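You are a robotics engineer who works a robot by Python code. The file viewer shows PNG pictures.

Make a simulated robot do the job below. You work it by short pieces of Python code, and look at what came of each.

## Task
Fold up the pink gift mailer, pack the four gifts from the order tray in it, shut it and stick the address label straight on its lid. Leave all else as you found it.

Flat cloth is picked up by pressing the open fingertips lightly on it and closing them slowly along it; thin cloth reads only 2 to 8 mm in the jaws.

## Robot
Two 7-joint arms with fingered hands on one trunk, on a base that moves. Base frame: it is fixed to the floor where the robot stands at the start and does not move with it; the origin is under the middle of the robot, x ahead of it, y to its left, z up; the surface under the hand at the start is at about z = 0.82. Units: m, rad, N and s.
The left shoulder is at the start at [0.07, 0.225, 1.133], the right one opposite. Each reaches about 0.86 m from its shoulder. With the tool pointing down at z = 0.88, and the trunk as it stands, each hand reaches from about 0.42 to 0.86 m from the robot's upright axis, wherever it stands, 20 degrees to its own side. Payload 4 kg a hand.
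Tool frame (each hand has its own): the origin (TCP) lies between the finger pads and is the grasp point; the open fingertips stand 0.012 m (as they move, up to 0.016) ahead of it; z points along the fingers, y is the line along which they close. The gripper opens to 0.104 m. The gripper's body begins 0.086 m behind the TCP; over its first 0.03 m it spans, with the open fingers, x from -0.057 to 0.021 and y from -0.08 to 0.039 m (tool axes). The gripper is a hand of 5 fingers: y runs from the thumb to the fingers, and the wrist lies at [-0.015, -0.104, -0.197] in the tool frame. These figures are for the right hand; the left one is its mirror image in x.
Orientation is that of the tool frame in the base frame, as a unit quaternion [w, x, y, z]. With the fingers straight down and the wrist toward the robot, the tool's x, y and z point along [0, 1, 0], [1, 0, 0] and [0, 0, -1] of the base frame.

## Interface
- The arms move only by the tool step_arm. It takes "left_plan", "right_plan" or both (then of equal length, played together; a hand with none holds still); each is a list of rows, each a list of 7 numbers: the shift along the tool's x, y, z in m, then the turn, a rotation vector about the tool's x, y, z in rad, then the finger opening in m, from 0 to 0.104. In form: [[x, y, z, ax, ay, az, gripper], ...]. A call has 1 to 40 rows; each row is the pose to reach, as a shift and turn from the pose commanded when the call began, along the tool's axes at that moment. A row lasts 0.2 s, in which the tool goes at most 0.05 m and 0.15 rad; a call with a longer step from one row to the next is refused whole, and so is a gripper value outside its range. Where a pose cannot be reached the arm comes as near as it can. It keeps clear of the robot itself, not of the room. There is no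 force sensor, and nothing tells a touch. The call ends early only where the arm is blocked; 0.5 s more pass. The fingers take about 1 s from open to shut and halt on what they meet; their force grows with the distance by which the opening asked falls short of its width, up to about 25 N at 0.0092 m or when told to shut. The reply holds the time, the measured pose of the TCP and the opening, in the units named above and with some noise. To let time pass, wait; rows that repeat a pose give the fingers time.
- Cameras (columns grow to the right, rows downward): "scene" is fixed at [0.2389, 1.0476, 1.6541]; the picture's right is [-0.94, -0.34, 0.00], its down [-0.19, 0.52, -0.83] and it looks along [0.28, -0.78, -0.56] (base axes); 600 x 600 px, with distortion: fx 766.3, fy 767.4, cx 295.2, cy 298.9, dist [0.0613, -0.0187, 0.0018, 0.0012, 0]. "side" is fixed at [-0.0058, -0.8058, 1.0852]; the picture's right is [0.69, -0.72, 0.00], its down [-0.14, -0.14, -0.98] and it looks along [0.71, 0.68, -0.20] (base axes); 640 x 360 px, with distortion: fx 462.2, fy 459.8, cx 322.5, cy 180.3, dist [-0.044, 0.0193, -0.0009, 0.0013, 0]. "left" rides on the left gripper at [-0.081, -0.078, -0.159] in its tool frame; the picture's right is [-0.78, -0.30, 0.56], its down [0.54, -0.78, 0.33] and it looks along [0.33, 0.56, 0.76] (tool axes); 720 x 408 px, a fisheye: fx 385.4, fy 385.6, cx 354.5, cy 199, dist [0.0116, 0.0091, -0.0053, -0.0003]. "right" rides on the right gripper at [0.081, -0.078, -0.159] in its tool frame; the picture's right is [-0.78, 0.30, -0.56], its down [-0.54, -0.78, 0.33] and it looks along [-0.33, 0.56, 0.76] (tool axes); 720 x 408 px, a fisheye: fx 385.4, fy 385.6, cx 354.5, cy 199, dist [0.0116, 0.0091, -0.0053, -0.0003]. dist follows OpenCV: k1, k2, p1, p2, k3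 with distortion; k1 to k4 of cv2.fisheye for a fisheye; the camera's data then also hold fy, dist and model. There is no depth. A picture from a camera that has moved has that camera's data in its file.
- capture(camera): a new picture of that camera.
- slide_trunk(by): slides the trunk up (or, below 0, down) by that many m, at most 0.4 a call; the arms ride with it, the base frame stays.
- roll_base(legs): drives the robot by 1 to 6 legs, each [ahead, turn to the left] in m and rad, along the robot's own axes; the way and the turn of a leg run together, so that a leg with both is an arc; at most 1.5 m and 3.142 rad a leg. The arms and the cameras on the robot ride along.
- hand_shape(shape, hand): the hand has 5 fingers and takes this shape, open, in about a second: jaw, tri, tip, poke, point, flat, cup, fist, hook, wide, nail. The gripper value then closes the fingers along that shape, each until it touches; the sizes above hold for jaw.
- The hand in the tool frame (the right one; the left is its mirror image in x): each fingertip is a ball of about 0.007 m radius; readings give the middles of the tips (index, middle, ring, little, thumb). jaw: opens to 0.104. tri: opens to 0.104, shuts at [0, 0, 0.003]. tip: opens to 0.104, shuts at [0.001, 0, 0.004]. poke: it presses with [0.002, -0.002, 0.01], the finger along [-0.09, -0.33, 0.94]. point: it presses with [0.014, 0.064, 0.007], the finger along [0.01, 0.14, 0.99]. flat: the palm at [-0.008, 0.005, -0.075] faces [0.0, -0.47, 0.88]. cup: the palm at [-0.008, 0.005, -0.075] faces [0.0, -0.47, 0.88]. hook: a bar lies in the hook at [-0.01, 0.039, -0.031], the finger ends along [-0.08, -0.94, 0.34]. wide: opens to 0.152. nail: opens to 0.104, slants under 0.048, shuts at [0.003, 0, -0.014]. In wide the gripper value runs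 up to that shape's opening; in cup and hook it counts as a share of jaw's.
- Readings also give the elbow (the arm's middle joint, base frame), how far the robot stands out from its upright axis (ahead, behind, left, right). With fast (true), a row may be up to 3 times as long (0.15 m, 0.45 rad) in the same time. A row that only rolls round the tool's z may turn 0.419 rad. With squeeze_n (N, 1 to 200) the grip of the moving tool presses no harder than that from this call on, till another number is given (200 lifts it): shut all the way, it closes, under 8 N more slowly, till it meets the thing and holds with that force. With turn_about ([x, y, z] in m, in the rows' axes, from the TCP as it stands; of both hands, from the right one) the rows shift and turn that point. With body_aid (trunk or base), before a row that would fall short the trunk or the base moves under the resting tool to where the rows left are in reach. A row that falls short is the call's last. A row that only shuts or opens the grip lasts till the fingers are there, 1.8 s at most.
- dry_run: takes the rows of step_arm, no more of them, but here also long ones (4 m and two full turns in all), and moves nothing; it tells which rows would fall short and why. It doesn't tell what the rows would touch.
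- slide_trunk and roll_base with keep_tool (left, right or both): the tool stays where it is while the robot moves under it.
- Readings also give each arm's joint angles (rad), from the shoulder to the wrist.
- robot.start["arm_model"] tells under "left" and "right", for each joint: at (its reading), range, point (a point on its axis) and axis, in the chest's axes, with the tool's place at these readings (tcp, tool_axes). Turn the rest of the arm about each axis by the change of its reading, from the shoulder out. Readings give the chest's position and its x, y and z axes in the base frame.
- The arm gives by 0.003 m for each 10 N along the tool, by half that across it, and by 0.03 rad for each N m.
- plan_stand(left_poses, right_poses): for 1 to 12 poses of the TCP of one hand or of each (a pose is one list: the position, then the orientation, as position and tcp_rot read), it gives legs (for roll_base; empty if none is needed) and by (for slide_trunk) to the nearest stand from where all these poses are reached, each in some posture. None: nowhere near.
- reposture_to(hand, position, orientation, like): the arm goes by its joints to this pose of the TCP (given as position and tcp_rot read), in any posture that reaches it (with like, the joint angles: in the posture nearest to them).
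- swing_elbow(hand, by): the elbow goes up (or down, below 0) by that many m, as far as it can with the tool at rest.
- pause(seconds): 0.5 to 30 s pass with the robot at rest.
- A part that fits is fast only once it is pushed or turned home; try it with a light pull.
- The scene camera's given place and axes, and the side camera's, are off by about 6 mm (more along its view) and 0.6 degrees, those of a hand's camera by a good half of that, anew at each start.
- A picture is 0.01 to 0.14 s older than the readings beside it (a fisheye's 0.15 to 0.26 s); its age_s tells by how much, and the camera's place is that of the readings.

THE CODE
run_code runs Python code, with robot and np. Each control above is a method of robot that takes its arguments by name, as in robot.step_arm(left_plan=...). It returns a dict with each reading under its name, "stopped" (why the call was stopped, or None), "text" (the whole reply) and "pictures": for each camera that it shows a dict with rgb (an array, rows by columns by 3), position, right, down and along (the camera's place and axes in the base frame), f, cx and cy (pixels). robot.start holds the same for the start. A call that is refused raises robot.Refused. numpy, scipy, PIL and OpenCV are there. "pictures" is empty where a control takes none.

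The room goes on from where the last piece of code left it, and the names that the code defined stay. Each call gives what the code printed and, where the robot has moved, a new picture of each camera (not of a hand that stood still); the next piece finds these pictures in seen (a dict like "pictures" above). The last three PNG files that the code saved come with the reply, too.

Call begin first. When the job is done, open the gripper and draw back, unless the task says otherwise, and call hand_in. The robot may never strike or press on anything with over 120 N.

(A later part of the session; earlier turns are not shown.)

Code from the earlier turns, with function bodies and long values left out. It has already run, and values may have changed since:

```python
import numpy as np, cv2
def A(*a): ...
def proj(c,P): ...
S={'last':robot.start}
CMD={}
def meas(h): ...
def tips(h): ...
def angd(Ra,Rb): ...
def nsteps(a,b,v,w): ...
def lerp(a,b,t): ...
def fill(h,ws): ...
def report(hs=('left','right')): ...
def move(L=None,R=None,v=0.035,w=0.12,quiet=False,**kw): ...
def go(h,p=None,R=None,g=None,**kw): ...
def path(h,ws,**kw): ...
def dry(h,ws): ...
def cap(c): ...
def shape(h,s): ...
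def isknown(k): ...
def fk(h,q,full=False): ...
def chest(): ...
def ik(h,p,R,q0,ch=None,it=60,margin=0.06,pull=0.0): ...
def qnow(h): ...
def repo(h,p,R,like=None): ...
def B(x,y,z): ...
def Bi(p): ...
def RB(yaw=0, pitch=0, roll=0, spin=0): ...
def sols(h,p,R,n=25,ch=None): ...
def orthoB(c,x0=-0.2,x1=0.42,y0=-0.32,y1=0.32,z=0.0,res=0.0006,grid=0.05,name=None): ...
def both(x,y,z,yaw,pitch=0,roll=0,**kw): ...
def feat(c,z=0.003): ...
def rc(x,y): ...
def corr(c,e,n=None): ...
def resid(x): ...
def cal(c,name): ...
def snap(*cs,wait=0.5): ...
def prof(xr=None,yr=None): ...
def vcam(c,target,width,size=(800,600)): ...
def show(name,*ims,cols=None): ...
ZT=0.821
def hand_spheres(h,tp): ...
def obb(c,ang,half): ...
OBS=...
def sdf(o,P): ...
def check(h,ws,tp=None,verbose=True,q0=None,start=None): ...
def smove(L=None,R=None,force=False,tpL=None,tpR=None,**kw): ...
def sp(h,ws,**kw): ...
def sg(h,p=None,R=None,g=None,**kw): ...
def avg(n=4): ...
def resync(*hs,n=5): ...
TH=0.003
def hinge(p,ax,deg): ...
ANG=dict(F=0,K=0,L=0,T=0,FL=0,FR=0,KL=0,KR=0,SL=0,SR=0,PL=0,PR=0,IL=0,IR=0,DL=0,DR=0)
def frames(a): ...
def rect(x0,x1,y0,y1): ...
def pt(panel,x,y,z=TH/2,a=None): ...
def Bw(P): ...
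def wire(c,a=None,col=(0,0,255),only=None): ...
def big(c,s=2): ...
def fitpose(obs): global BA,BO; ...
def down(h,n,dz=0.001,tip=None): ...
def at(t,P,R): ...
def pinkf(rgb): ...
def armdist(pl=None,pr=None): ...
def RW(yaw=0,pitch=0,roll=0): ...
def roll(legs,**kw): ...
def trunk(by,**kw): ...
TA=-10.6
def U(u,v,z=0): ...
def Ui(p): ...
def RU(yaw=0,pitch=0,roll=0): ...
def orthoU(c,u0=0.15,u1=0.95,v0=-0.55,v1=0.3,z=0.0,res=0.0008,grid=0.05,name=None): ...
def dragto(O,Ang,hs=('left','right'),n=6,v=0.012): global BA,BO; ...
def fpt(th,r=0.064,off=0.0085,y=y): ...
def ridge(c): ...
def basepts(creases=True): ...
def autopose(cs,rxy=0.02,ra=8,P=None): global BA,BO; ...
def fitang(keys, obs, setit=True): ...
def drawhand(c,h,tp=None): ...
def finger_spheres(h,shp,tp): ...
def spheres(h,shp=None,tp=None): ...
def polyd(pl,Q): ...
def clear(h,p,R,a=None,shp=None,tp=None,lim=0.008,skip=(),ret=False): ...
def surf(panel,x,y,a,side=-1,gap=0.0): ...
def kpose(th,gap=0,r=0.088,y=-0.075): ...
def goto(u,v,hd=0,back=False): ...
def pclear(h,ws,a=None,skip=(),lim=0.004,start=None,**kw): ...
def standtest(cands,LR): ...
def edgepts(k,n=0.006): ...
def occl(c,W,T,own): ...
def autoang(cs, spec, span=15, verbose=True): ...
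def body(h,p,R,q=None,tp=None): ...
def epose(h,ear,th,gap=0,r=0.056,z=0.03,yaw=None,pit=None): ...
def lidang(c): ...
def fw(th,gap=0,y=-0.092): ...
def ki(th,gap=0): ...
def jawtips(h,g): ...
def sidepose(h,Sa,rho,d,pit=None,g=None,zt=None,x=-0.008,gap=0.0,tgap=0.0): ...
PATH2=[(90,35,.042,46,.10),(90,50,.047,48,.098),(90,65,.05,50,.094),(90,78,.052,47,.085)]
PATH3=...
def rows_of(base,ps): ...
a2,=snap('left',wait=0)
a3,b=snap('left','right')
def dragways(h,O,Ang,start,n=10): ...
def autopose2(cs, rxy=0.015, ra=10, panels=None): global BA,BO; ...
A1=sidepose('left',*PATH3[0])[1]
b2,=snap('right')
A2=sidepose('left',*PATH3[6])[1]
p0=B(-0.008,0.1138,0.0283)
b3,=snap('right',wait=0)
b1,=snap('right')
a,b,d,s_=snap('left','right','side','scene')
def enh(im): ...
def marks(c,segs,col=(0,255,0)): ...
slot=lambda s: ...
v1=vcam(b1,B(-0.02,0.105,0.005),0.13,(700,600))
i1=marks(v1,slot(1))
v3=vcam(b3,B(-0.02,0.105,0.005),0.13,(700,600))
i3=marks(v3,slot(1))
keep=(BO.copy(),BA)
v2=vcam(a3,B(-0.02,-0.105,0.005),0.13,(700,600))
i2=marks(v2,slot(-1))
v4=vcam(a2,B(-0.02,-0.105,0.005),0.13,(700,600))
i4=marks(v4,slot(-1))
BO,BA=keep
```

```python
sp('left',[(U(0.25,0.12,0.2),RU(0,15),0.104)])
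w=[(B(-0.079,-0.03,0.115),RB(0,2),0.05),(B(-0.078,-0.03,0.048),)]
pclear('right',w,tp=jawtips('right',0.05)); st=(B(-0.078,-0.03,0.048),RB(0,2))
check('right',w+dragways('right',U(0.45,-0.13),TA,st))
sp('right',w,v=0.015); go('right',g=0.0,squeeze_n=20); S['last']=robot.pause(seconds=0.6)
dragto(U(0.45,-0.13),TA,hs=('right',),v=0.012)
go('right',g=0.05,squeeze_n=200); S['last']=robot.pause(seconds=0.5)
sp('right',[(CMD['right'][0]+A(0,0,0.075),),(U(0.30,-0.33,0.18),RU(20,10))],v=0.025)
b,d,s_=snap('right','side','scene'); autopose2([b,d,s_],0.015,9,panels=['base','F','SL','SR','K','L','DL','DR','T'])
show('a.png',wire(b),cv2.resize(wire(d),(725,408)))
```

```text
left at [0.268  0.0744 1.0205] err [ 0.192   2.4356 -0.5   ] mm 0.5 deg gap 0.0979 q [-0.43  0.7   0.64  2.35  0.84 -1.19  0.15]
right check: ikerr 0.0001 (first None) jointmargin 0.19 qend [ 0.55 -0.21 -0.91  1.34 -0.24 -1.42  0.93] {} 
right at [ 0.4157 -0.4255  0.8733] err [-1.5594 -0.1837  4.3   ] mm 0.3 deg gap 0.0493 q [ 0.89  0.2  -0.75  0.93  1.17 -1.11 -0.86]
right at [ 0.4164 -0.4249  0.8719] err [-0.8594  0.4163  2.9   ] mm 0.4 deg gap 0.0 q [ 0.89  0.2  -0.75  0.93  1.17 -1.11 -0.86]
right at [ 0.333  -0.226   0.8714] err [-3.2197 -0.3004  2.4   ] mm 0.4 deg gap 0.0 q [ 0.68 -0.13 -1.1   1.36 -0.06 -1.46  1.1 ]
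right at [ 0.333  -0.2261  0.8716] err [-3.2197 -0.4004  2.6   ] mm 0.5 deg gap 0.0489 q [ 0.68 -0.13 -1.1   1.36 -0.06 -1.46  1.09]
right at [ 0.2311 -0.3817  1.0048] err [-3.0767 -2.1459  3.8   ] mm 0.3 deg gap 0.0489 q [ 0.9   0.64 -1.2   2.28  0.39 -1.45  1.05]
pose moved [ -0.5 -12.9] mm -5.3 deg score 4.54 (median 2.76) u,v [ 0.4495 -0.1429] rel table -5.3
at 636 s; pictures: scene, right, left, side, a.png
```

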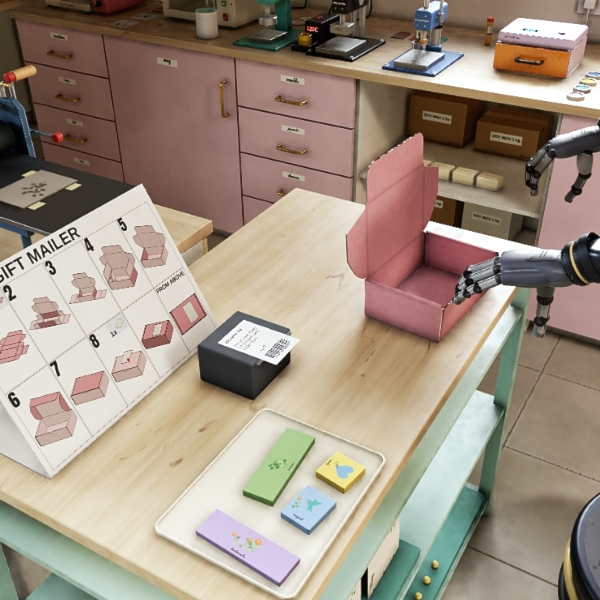

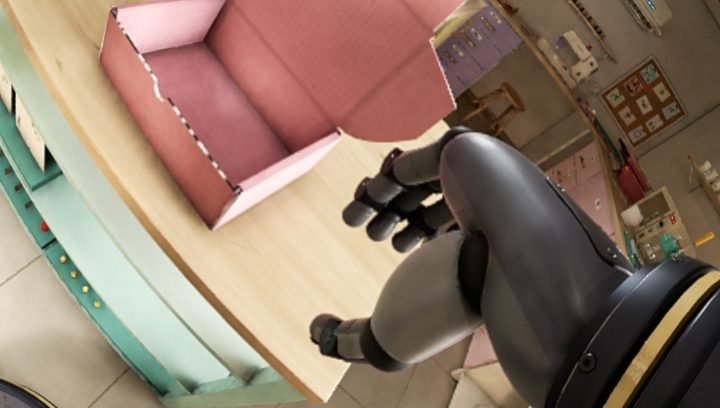

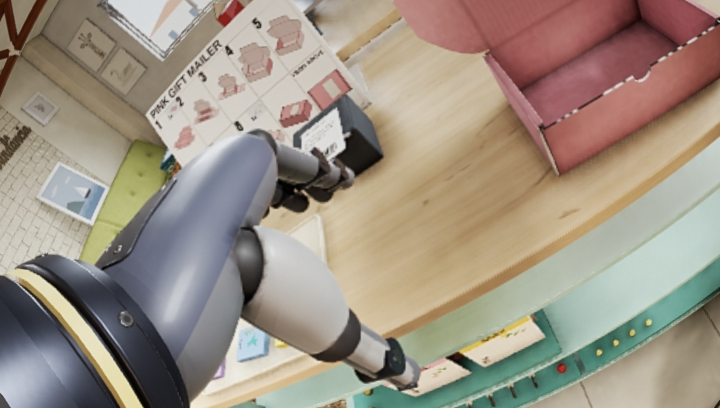

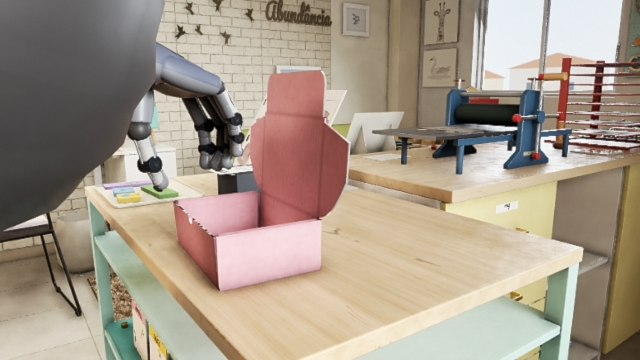

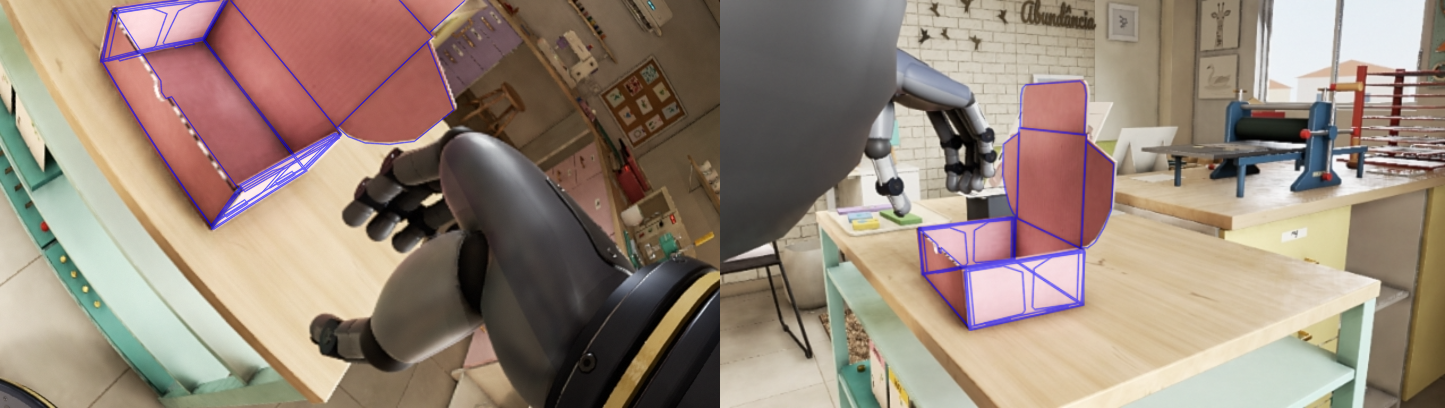

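```python
import inspect
sc,sd,cl,cr=snap('scene','side','left','right')
show('a.png',sc); show('b.png',sd); show('c.png',cl,cr)
report()
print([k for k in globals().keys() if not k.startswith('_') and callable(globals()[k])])
```

```text
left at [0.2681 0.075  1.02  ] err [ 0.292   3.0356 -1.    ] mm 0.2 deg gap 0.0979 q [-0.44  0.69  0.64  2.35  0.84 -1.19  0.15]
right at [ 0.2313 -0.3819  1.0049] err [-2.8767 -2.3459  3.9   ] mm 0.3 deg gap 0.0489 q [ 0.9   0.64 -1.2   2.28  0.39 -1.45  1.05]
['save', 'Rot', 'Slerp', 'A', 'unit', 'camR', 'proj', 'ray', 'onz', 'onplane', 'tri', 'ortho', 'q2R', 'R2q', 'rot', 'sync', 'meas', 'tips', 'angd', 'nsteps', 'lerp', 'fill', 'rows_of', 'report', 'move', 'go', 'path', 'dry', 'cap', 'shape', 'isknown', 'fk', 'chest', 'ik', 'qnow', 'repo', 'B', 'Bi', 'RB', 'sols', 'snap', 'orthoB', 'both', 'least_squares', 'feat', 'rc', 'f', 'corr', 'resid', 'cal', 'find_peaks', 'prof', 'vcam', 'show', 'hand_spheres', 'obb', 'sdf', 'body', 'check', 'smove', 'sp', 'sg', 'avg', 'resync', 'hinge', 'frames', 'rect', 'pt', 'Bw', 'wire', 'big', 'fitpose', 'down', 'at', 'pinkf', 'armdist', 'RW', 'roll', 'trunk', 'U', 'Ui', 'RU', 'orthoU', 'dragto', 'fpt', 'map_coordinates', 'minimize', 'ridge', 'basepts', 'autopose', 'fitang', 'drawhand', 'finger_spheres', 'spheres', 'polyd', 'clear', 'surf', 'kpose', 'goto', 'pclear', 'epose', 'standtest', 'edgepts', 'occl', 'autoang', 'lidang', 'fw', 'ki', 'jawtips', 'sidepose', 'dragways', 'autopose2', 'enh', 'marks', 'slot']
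at 636 s; pictures: scene, side, a.png, b.png, c.png
```

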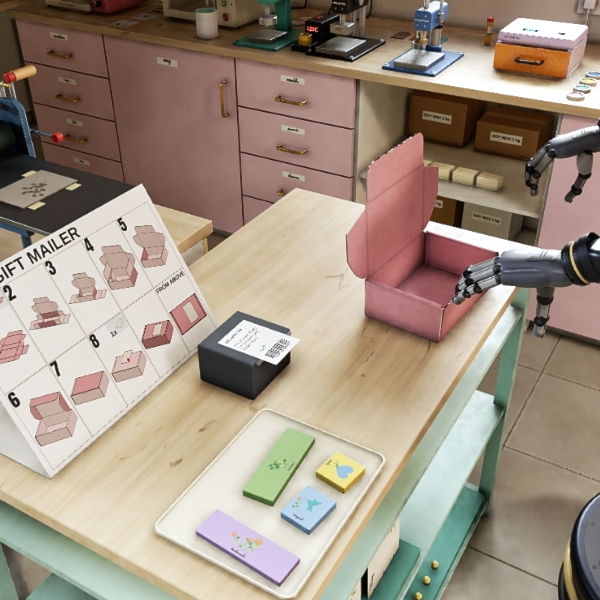

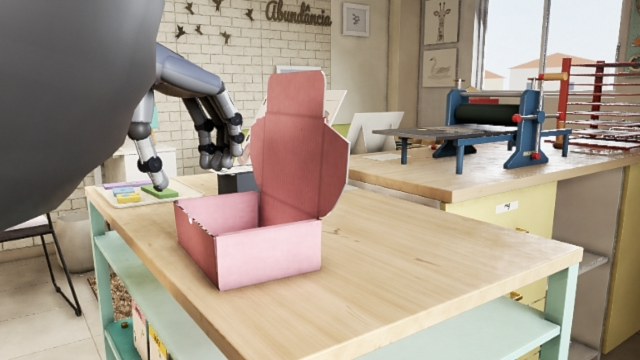

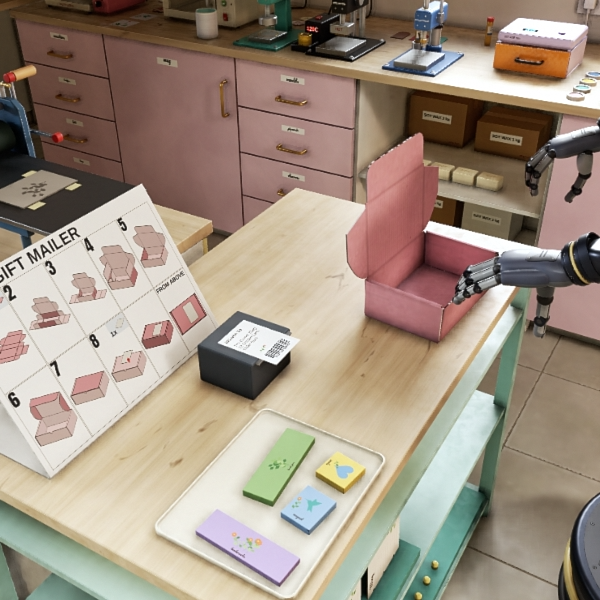

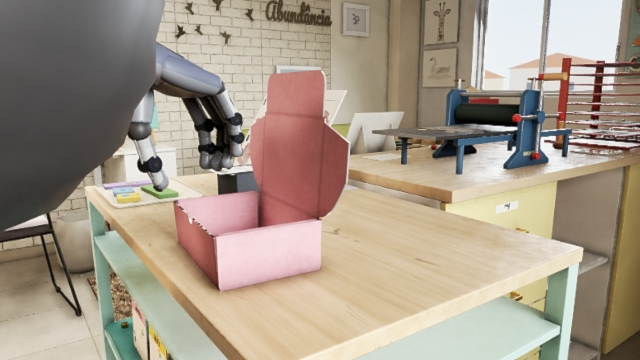

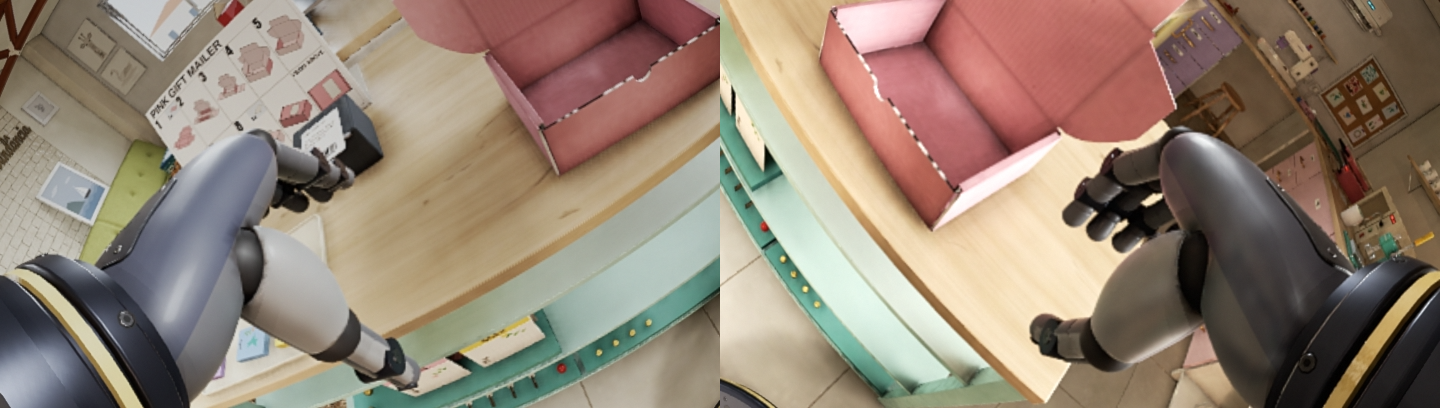

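```python
show('a.png',cv2.resize(sc['rgb'][170:490,0:230],None,fx=3.5,fy=3.5,interpolation=cv2.INTER_CUBIC))
im=orthoU(sc,0.3,0.62,0.24,0.6,z=0.015,res=0.0004,grid=0.05,name='b.png')
print(S['last'].keys())
print(S['last']['text'])
```

```text
dict_keys(['stopped', 'text', 'clock', 'left_position', 'left_tcp_rot', 'left_finger_gap', 'left_shape', 'left_fingertips', 'left_joint angles', 'left_elbow', 'right_position', 'right_tcp_rot', 'right_finger_gap', 'right_shape', 'right_fingertips', 'right_joint angles', 'right_elbow', 'trunk travel left (down, up)', 'robot x, y, heading', 'stands out', 'chest position', 'chest axes', 'pictures'])
clock: 636.5
left_position: [0.2681, 0.075, 1.02]
left_tcp_rot: [0.102, 0.762, 0.634, 0.083]
left_finger_gap: 0.0979
left_shape: jaw
left_fingertips: [[-0.0061, 0.0571, 0.0032], [0.0117, 0.0581, 0.0043], [0.0268, 0.0596, 0.0005], [0.0437, 0.0566, -0.0194], [-0.0002, -0.0588, 0.0019]]
left_joint angles: [-0.435, 0.693, 0.635, 2.351, 0.84, -1.189, 0.15]
left_elbow: [-0.1446, 0.1945, 1.0375]
right_position: [0.2313, -0.3819, 1.0049]
right_tcp_rot: [0.058, 0.645, 0.759, 0.065]
right_finger_gap: 0.0489
right_shape: jaw
right_fingertips: [[0.0063, 0.033, 0.0045], [-0.0114, 0.0325, 0.0038], [-0.0272, 0.0321, 0.0004], [-0.0418, 0.035, -0.0113], [-0.0002, -0.0326, 0.0035]]
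right_joint angles: [0.897, 0.635, -1.201, 2.276, 0.391, -1.454, 1.049]
right_elbow: [-0.0061, -0.7007, 1.1029]
trunk travel left (down, up): [-0.764, 0.176]
robot x, y, heading: [-0.2119, -0.2468, -0.192]
stands out: [0.524, 0.27, 0.521, 0.478]
chest position: [-0.2111, -0.2459, 1.2698]
chest axes: [[0.9808, -0.195, -0.0001], [0.195, 0.9808, -0.0001], [0.0001, 0.0, 1.0]]
at 636 s; pictures: a.png, b.png
```

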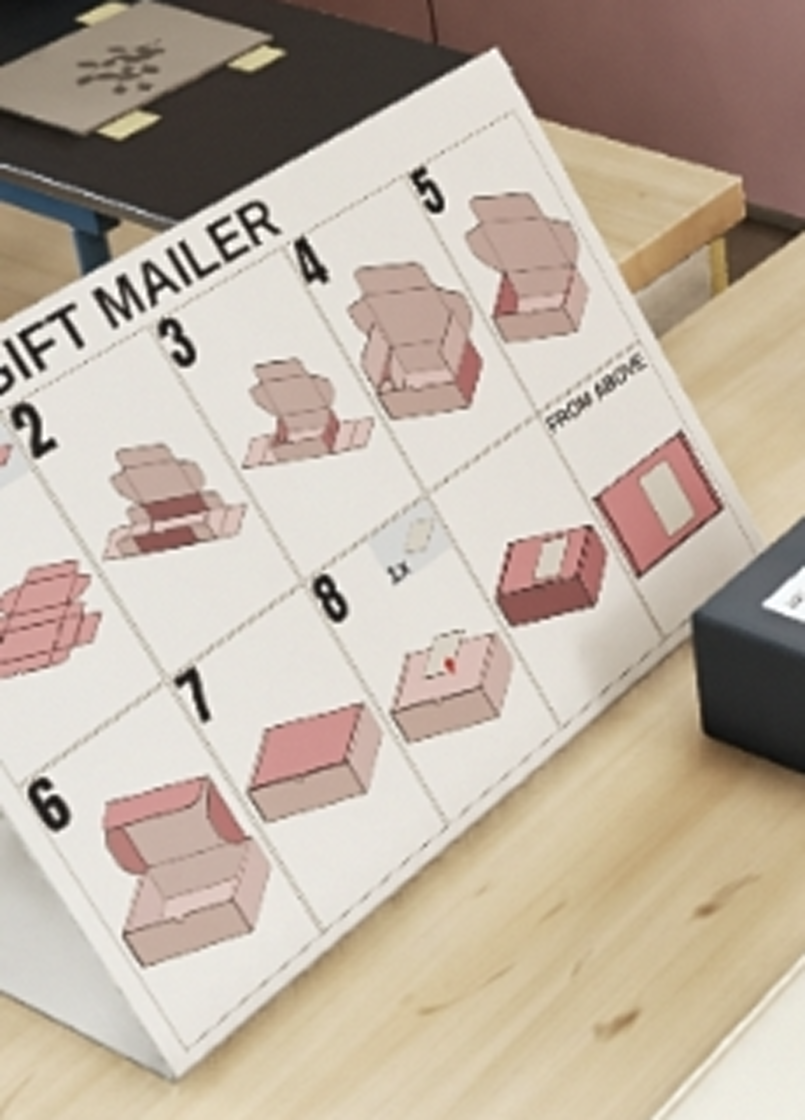

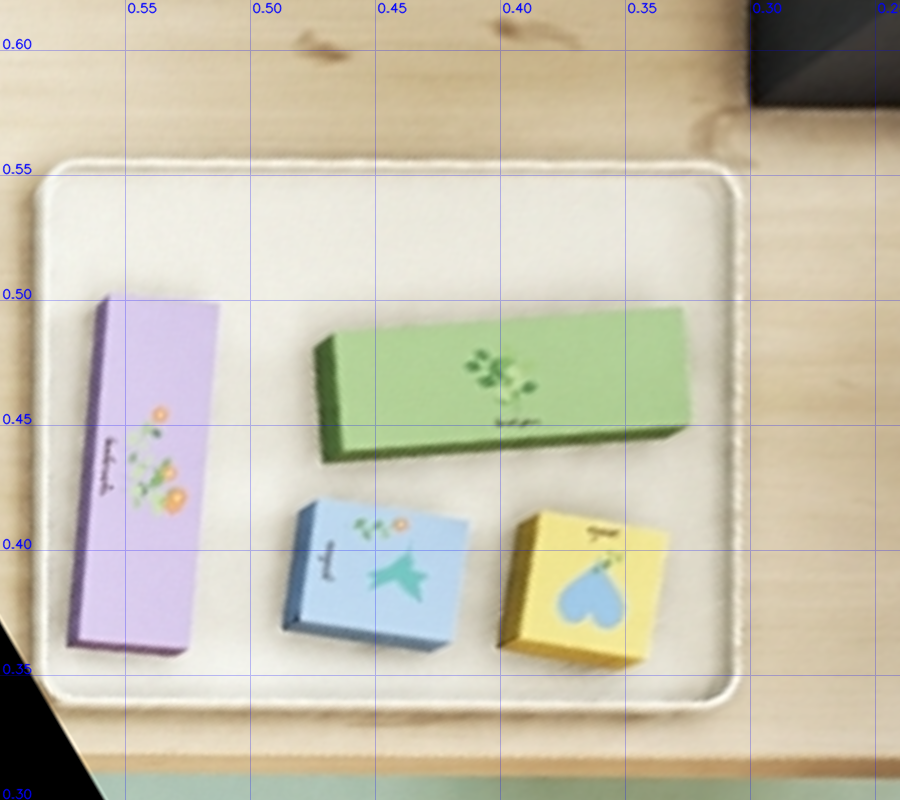

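```python
ps=[(U(0.467,0.395,0.01),RU(-4,0)),(U(0.43,0.54,0.01),RU(85,0)),(U(0.39,0.445,0.01),RU(8,0)),(U(0.385,0.365,0.01),RU(10,0))]
ps2=[(B(0,0,0.15),RB(0,0)),(B(0,0,0.01),RB(0,0))]
cu=Ui(chest()[0]); print(cu)
for (u,v) in [(-0.05,-0.05),(0,-0.05),(-0.05,0.05),(0,0.05),(-0.08,0.1)]:
    print(u,v)
    standtest([(0,u-cu[0],v-cu[1]),(-0.06,u-cu[0],v-cu[1])],{'left':ps})
    standtest([(0,u-cu[0],v-cu[1])],{'left':ps2})
for X in (-0.025,-0.015,0,0.01,0.02):
    for g in (0.05,0.06,0.07):
        try: print(X,g,clear('left',B(X,0,0.012),RB(0,0),ANG,g=g))
        except Exception as e: print(e); break
```

```text
[-0.1623 -0.2805  0.4488]
-0.05 -0.05
(0, np.float64(0.11226401508980303), np.float64(0.23053593247022064))  left err 0.000 margin 0.54 elbowz 0.17
(-0.06, np.float64(0.11226401508980303), np.float64(0.23053593247022064))  left err 0.000 margin 0.37 elbowz 0.15
(0, np.float64(0.11226401508980303), np.float64(0.23053593247022064))  left err 0.000 margin 0.25 elbowz 0.18
0 -0.05
(0, np.float64(0.16226401508980304), np.float64(0.23053593247022064))  left err 0.000 margin 0.47 elbowz 0.15
(-0.06, np.float64(0.16226401508980304), np.float64(0.23053593247022064))  left err 0.000 margin 0.34 elbowz 0.12
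(0, np.float64(0.16226401508980304), np.float64(0.23053593247022064))  left err 0.000 margin 0.15 elbowz 0.15
-0.05 0.05
(0, np.float64(0.11226401508980303), np.float64(0.3305359324702206))  left err 0.000 margin 0.38 elbowz 0.15
(-0.06, np.float64(0.11226401508980303), np.float64(0.3305359324702206))  left err 0.000 margin 0.18 elbowz 0.11
(0, np.float64(0.11226401508980303), np.float64(0.3305359324702206))  left err 0.000 margin 0.10 elbowz 0.21
0 0.05
(0, np.float64(0.16226401508980304), np.float64(0.3305359324702206))  left err 0.000 margin 0.33 elbowz 0.13
(-0.06, np.float64(0.16226401508980304), np.float64(0.3305359324702206))  left err 0.000 margin 0.17 elbowz 0.09
(0, np.float64(0.16226401508980304), np.float64(0.3305359324702206))  left err 0.000 margin 0.08 elbowz 0.18
-0.08 0.1
(0, np.float64(0.08226401508980304), np.float64(0.38053593247022066))  left err 0.000 margin 0.34 elbowz 0.15
(-0.06, np.float64(0.08226401508980304), np.float64(0.38053593247022066))  left err 0.000 margin 0.14 elbowz 0.11
(0, np.float64(0.08226401508980304), np.float64(0.38053593247022066))  left err 0.013 margin 0.02 elbowz 0.28
clear() got an unexpected keyword argument 'g'
clear() got an unexpected keyword argument 'g'
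clear() got an unexpected keyword argument 'g'
clear() got an unexpected keyword argument 'g'
clear() got an unexpected keyword argument 'g'
at 636 s; pictures: none, as the robot has not moved
```

```python
print(jawtips('left',0.06))
for X in (-0.025,-0.015,0,0.01,0.02):
    for g in (0.06,0.07):
        print(X,g,end=' '); print(clear('left',B(X,0,0.012),RB(0,0),ANG,tp=jawtips('left',g)))
resync('left','right',n=1)
sg('right',U(0.22,-0.52,0.24),RU(5,15),0.08)
sg('left',U(0.22,0.05,0.25),RU(0,15),0.104)
```

```text
[[-0.006   0.037   0.0034]
 [ 0.011   0.037   0.004 ]
 [ 0.0276  0.038   0.    ]
 [ 0.0426  0.0371 -0.016 ]
 [-0.     -0.038   0.0024]]
-0.025 0.06 [(-2.0, 'base', 'tip1'), (1.0, 'table', 'tip1'), (2.4, 'F', 'thmp')]
-0.025 0.07 [(-2.0, 'base', 'tip1'), (0.1, 'F', 'thip'), (1.0, 'table', 'tip1')]
-0.015 0.06 [(-2.0, 'base', 'tip1'), (1.0, 'table', 'tip1')]
-0.015 0.07 [(-2.0, 'base', 'tip1'), (1.0, 'table', 'tip1')]
0 0.06 [(-2.0, 'base', 'tip1'), (1.0, 'table', 'tip1')]
0 0.07 [(-2.0, 'base', 'tip1'), (1.0, 'table', 'tip1')]
0.01 0.06 [(-2.0, 'base', 'tip1'), (1.0, 'table', 'tip1')]
0.01 0.07 [(-2.0, 'base', 'tip1'), (1.0, 'table', 'tip1')]
0.02 0.06 [(-2.0, 'base', 'tip1'), (0.5, 'K', 'f1pip'), (1.0, 'table', 'tip1')]
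0.02 0.07 [(-2.0, 'base', 'tip1'), (-1.5, 'K', 'f1pip'), (1.0, 'table', 'tip1')]
left at [0.2681 0.075  1.02  ] err [ 0.292   3.0356 -1.    ] mm 0.2 deg gap 0.0979 q [-0.44  0.69  0.64  2.35  0.84 -1.19  0.15]
right at [ 0.2312 -0.3818  1.0049] err [-2.9767 -2.2459  3.9   ] mm 0.3 deg gap 0.0489 q [ 0.9   0.64 -1.2   2.28  0.39 -1.45  1.05]
right check: ikerr 0.0591 (first 0) jointmargin 0.02 qend [ 0.53  1.37 -0.67  2.49  0.69 -1.11  1.05] {} 
Traceback (most recent call last):
  File "code87", line 6, in <module>
    sg('right',U(0.22,-0.52,0.24),RU(5,15),0.08)
    ~~^^^^^^^^^^^^^^^^^^^^^^^^^^^^^^^^^^^^^^^^^^
RuntimeError: path check failed
at 637 s; pictures: scene, side
```

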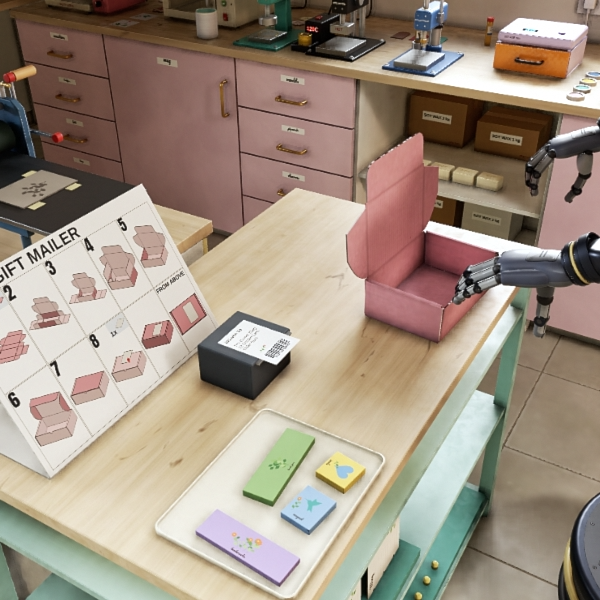

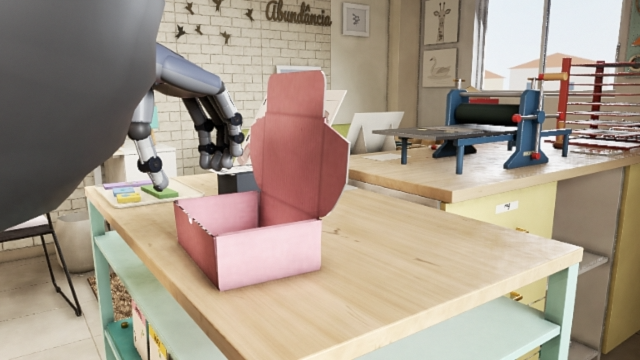

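```python
for p,R in [(U(0.26,-0.58,0.18),RU(-15,25)),(U(0.24,-0.6,0.18),RU(-25,25)),(U(0.26,-0.55,0.18),RU(-10,30))]:
    check('right',[(p,R,0.08)])
```

```text
right check: ikerr 0.0152 (first 0) jointmargin 0.02 qend [ 0.41  1.31 -1.01  2.49 -0.14 -1.35  1.61] {} 
right check: ikerr 0.0260 (first 0) jointmargin 0.02 qend [ 0.28  1.23 -0.9   2.49 -0.19 -1.55  1.63] {} 
right check: ikerr 0.0169 (first 0) jointmargin 0.02 qend [ 0.37  1.24 -1.07  2.49 -0.35 -1.33  1.61] {}
at 637 s; pictures: none, as the robot has not moved
```

```python
sg('right',U(0.30,-0.58,0.17),RU(-5,20),0.08)
trunk(0.16)
print(Ui(meas('left')[0]),Ui(meas('right')[0]))
```

```text
right at [ 0.1898 -0.6257  0.9884] err [ 1.6112 -0.4121 -2.6   ] mm 0.9 deg gap 0.0805 q [ 0.56  1.37 -1.03  2.38  0.11 -1.05  1.45]
None [-0.2116, -0.2455, 1.4282] {}
[0.2498 0.1232 0.3595] [ 0.3022 -0.5793  0.3281]
at 641 s; pictures: scene, right, left, side
```

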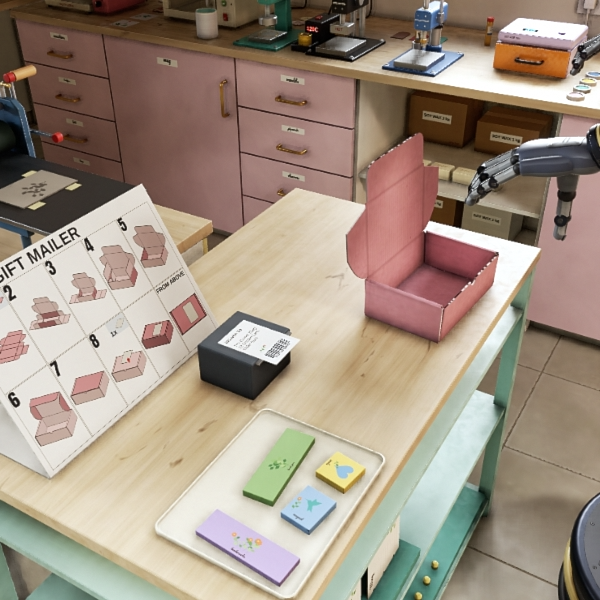

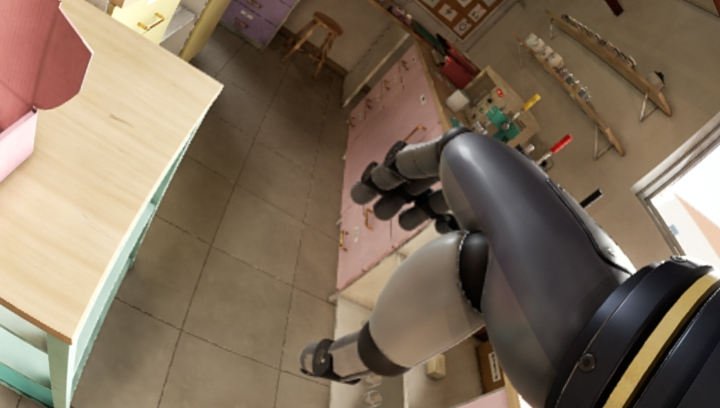

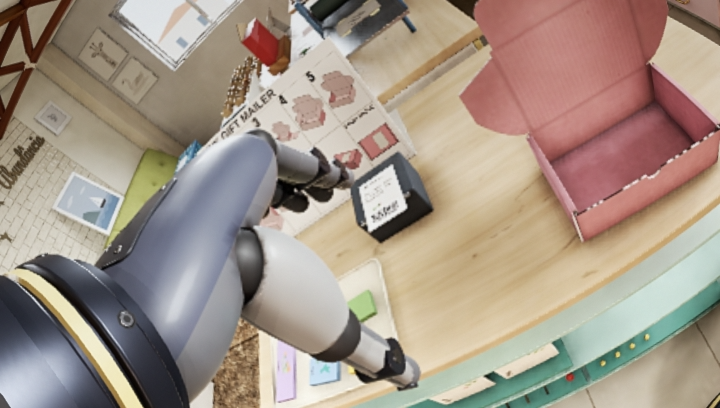

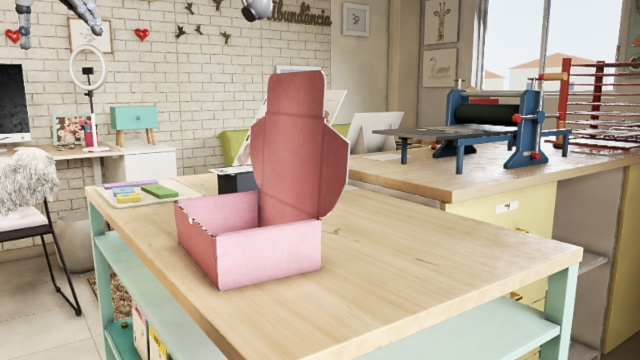

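```python
goto(-0.05,-0.08,0)
print(Ui(meas('left')[0]),Ui(meas('right')[0]))
```

```text
None [-0.0684, -0.0635, -0.166] {}
[-0.0553 -0.077   0.6079]
[0.345  0.3395 0.3595] [ 0.4191 -0.3621  0.329 ]
at 649 s; pictures: scene, right, left, side
```

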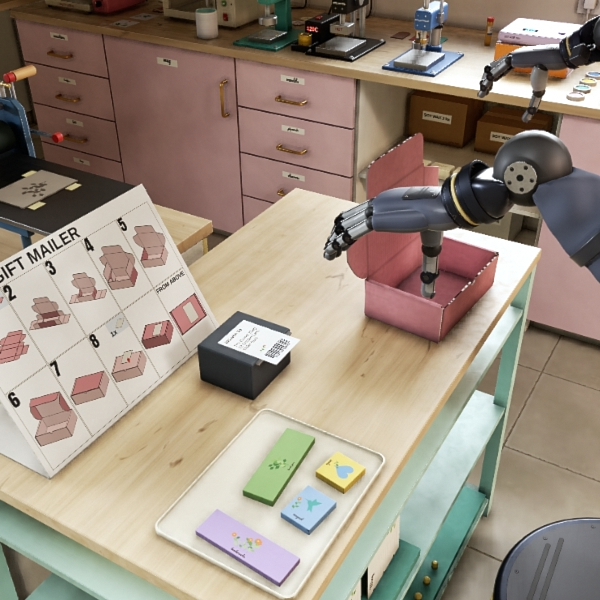

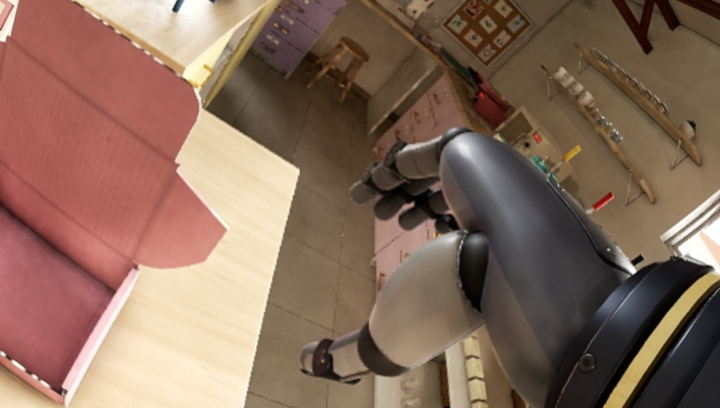

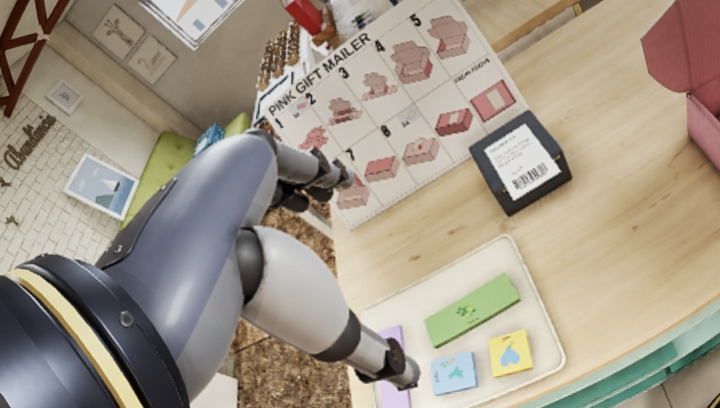

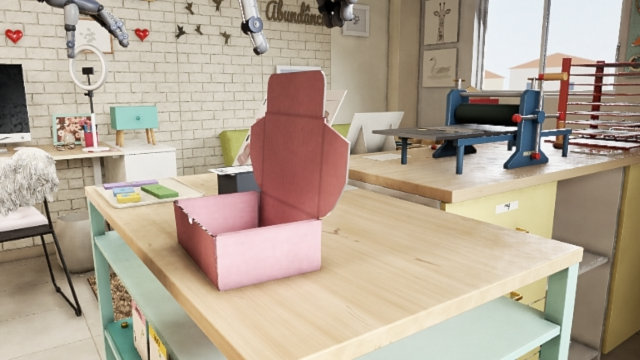

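```python
c1=snap('left')[0]
sg('right',U(0.40,-0.48,0.33),RU(0,20),0.08)
trunk(-0.16)
sg('left',U(0.40,0.58,0.12),RU(10,0),0.104)
c2=snap('left')[0]
orthoU(c2,0.3,0.62,0.24,0.62,z=0.015,res=0.0004,grid=0.05,name='a.png')
orthoU(c1,0.3,0.62,0.24,0.62,z=0.015,res=0.0004,grid=0.05,name='b.png')
```

```text
right at [ 0.304  -0.5456  1.1504] err [-0.8775 -0.2105 -0.6   ] mm 0.1 deg gap 0.0806 q [ 0.52  1.76 -1.13  2.23 -0.09 -0.51  1.74]
None [-0.0686, -0.0653, 1.2682] {}
left at [0.5027 0.4952 0.941 ] err [ 2.8341 -1.322   0.    ] mm 0.2 deg gap 0.0979 q [-0.    1.03  0.34  1.31  1.12 -1.09 -0.27]
at 657 s; pictures: scene, right, left, side, a.png, b.png
```

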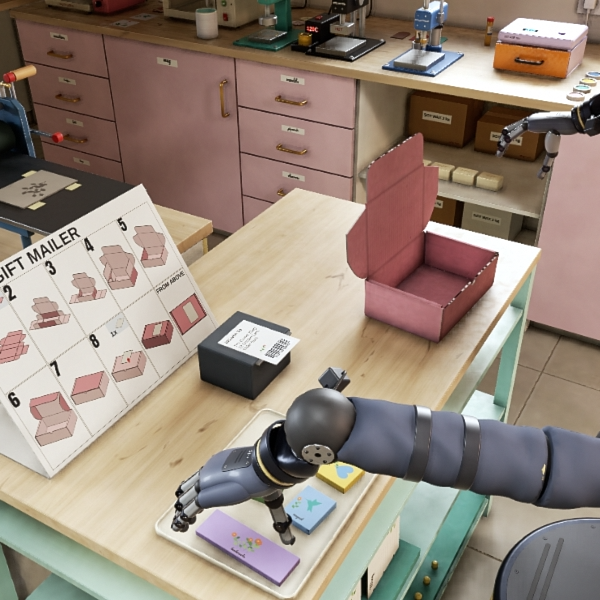

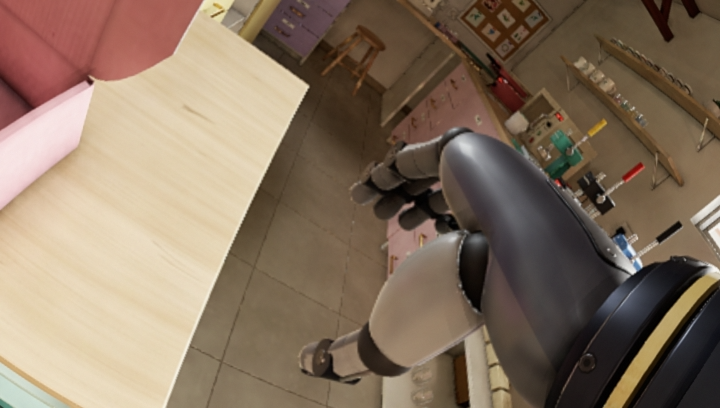

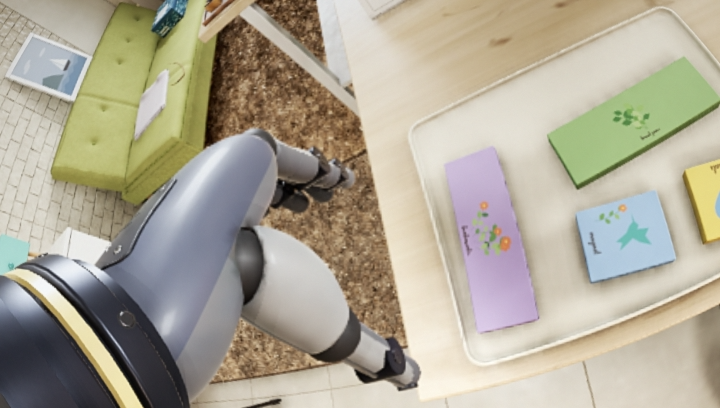

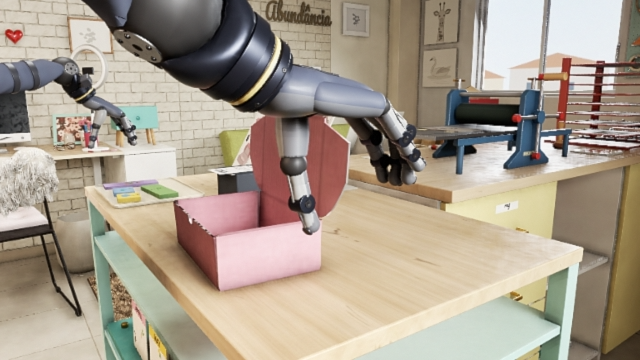

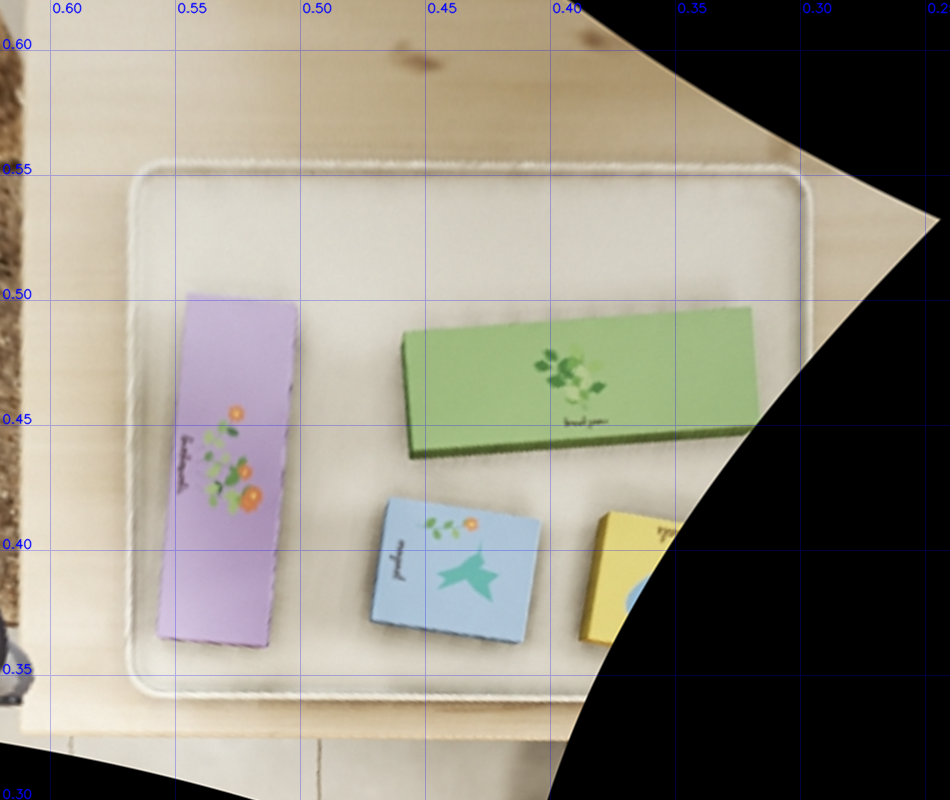

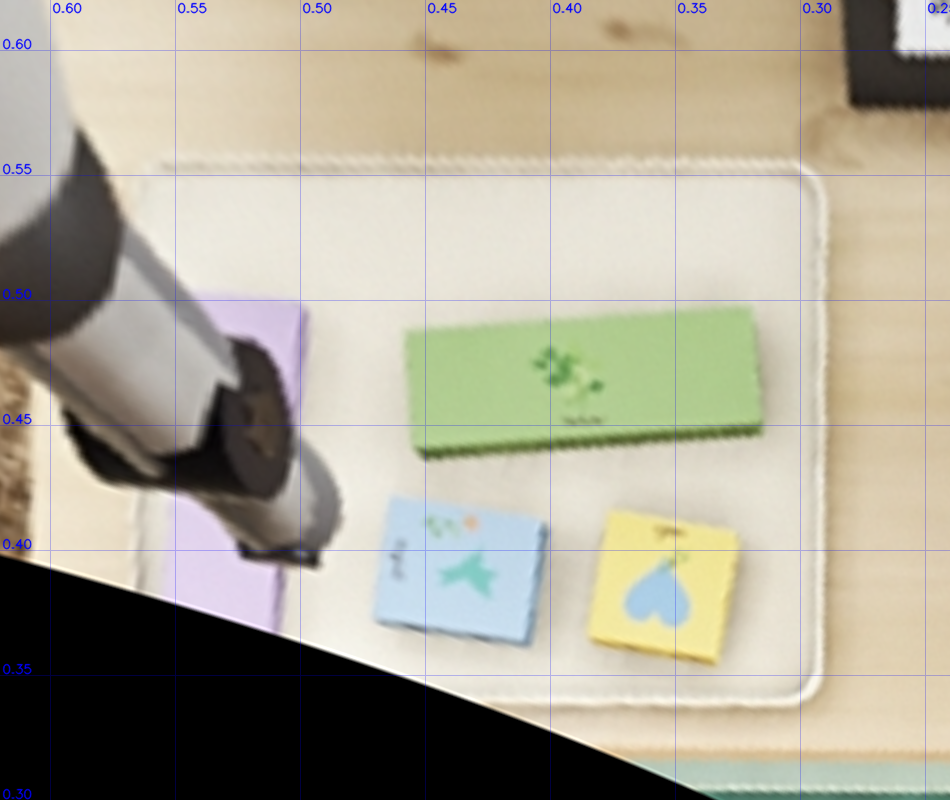

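```python
G={'green':(0.4688,0.3868,4.3,0.047),'purple':(0.432,0.529,85.1,0.0444),'blue':(0.392,0.4376,-8,0.049),'yellow':(0.3856,0.3544,-10,0.052)}
TRAY=OBS.pop('tray')
u,v,y,w=G['green']
sp('left',[(U(u,v,0.10),RU(y,0),0.062),(U(u,v,0.035),RU(y,0),0.062)])
c=snap('left')[0]; print(Ui(meas('left')[0]))
show('a.png',vcam(c,U(u,v,0.015),0.2))
```

```text
left at [0.5323 0.2943 0.8565] err [0.3475 0.337  0.5   ] mm 0.1 deg gap 0.0612 q [ 0.12  0.78 -0.04  1.57  0.72 -1.02  0.1 ]
[0.469  0.3872 0.0356]
at 660 s; pictures: scene, left, side, a.png
```

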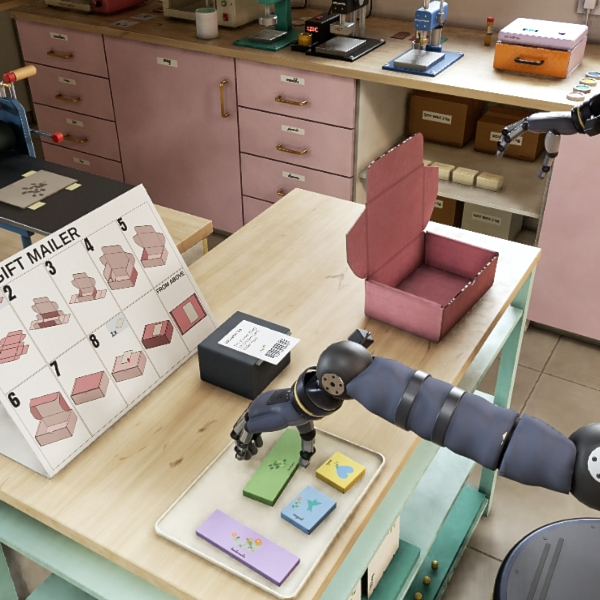

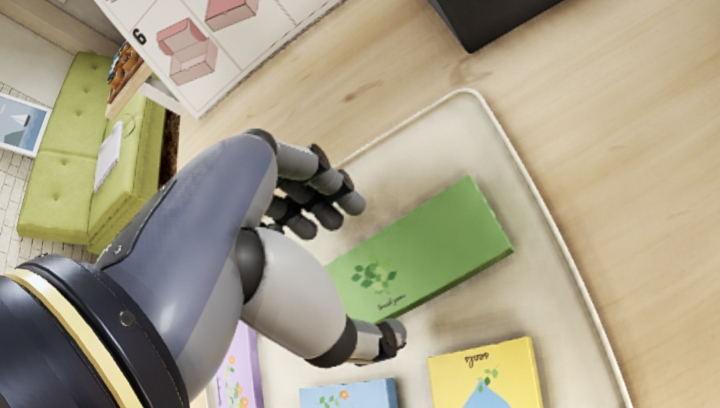

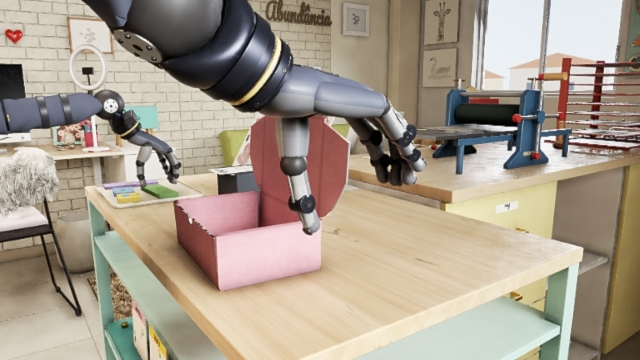

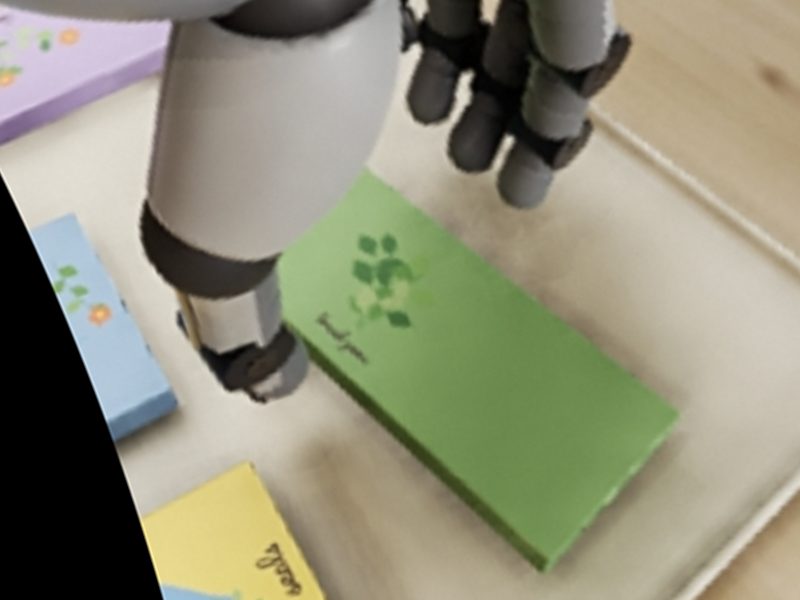

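```python
def probe(h,pf,R,zs,g=None,thr=0.0009):
    e0=None
    for z in zs:
        go(h,pf(z),R,g,quiet=True,v=0.015)
        S['last']=robot.pause(seconds=0.5)
        m=meas(h)[0]; e=m[2]-pf(z)[2]
        if e0 is None: e0=e
        print('z %.4f meas %.4f err %.1f mm'%(z,m[2]-ZT,e*1000))
        if e-e0>thr: return z,m[2]-ZT
    return None
print(probe('left',lambda z:U(u,v,z),RU(y,0),[0.020,0.0175,0.016,0.0145,0.013,0.0115,0.010],0.062))
c=snap('left')[0]
show('a.png',vcam(c,U(u,v,0.015),0.16))
```

```text
z 0.0200 meas 0.0194 err -0.6 mm
z 0.0175 meas 0.0186 err 1.1 mm
(0.0175, np.float64(0.01860000000000006))
at 662 s; pictures: scene, left, side, a.png
```

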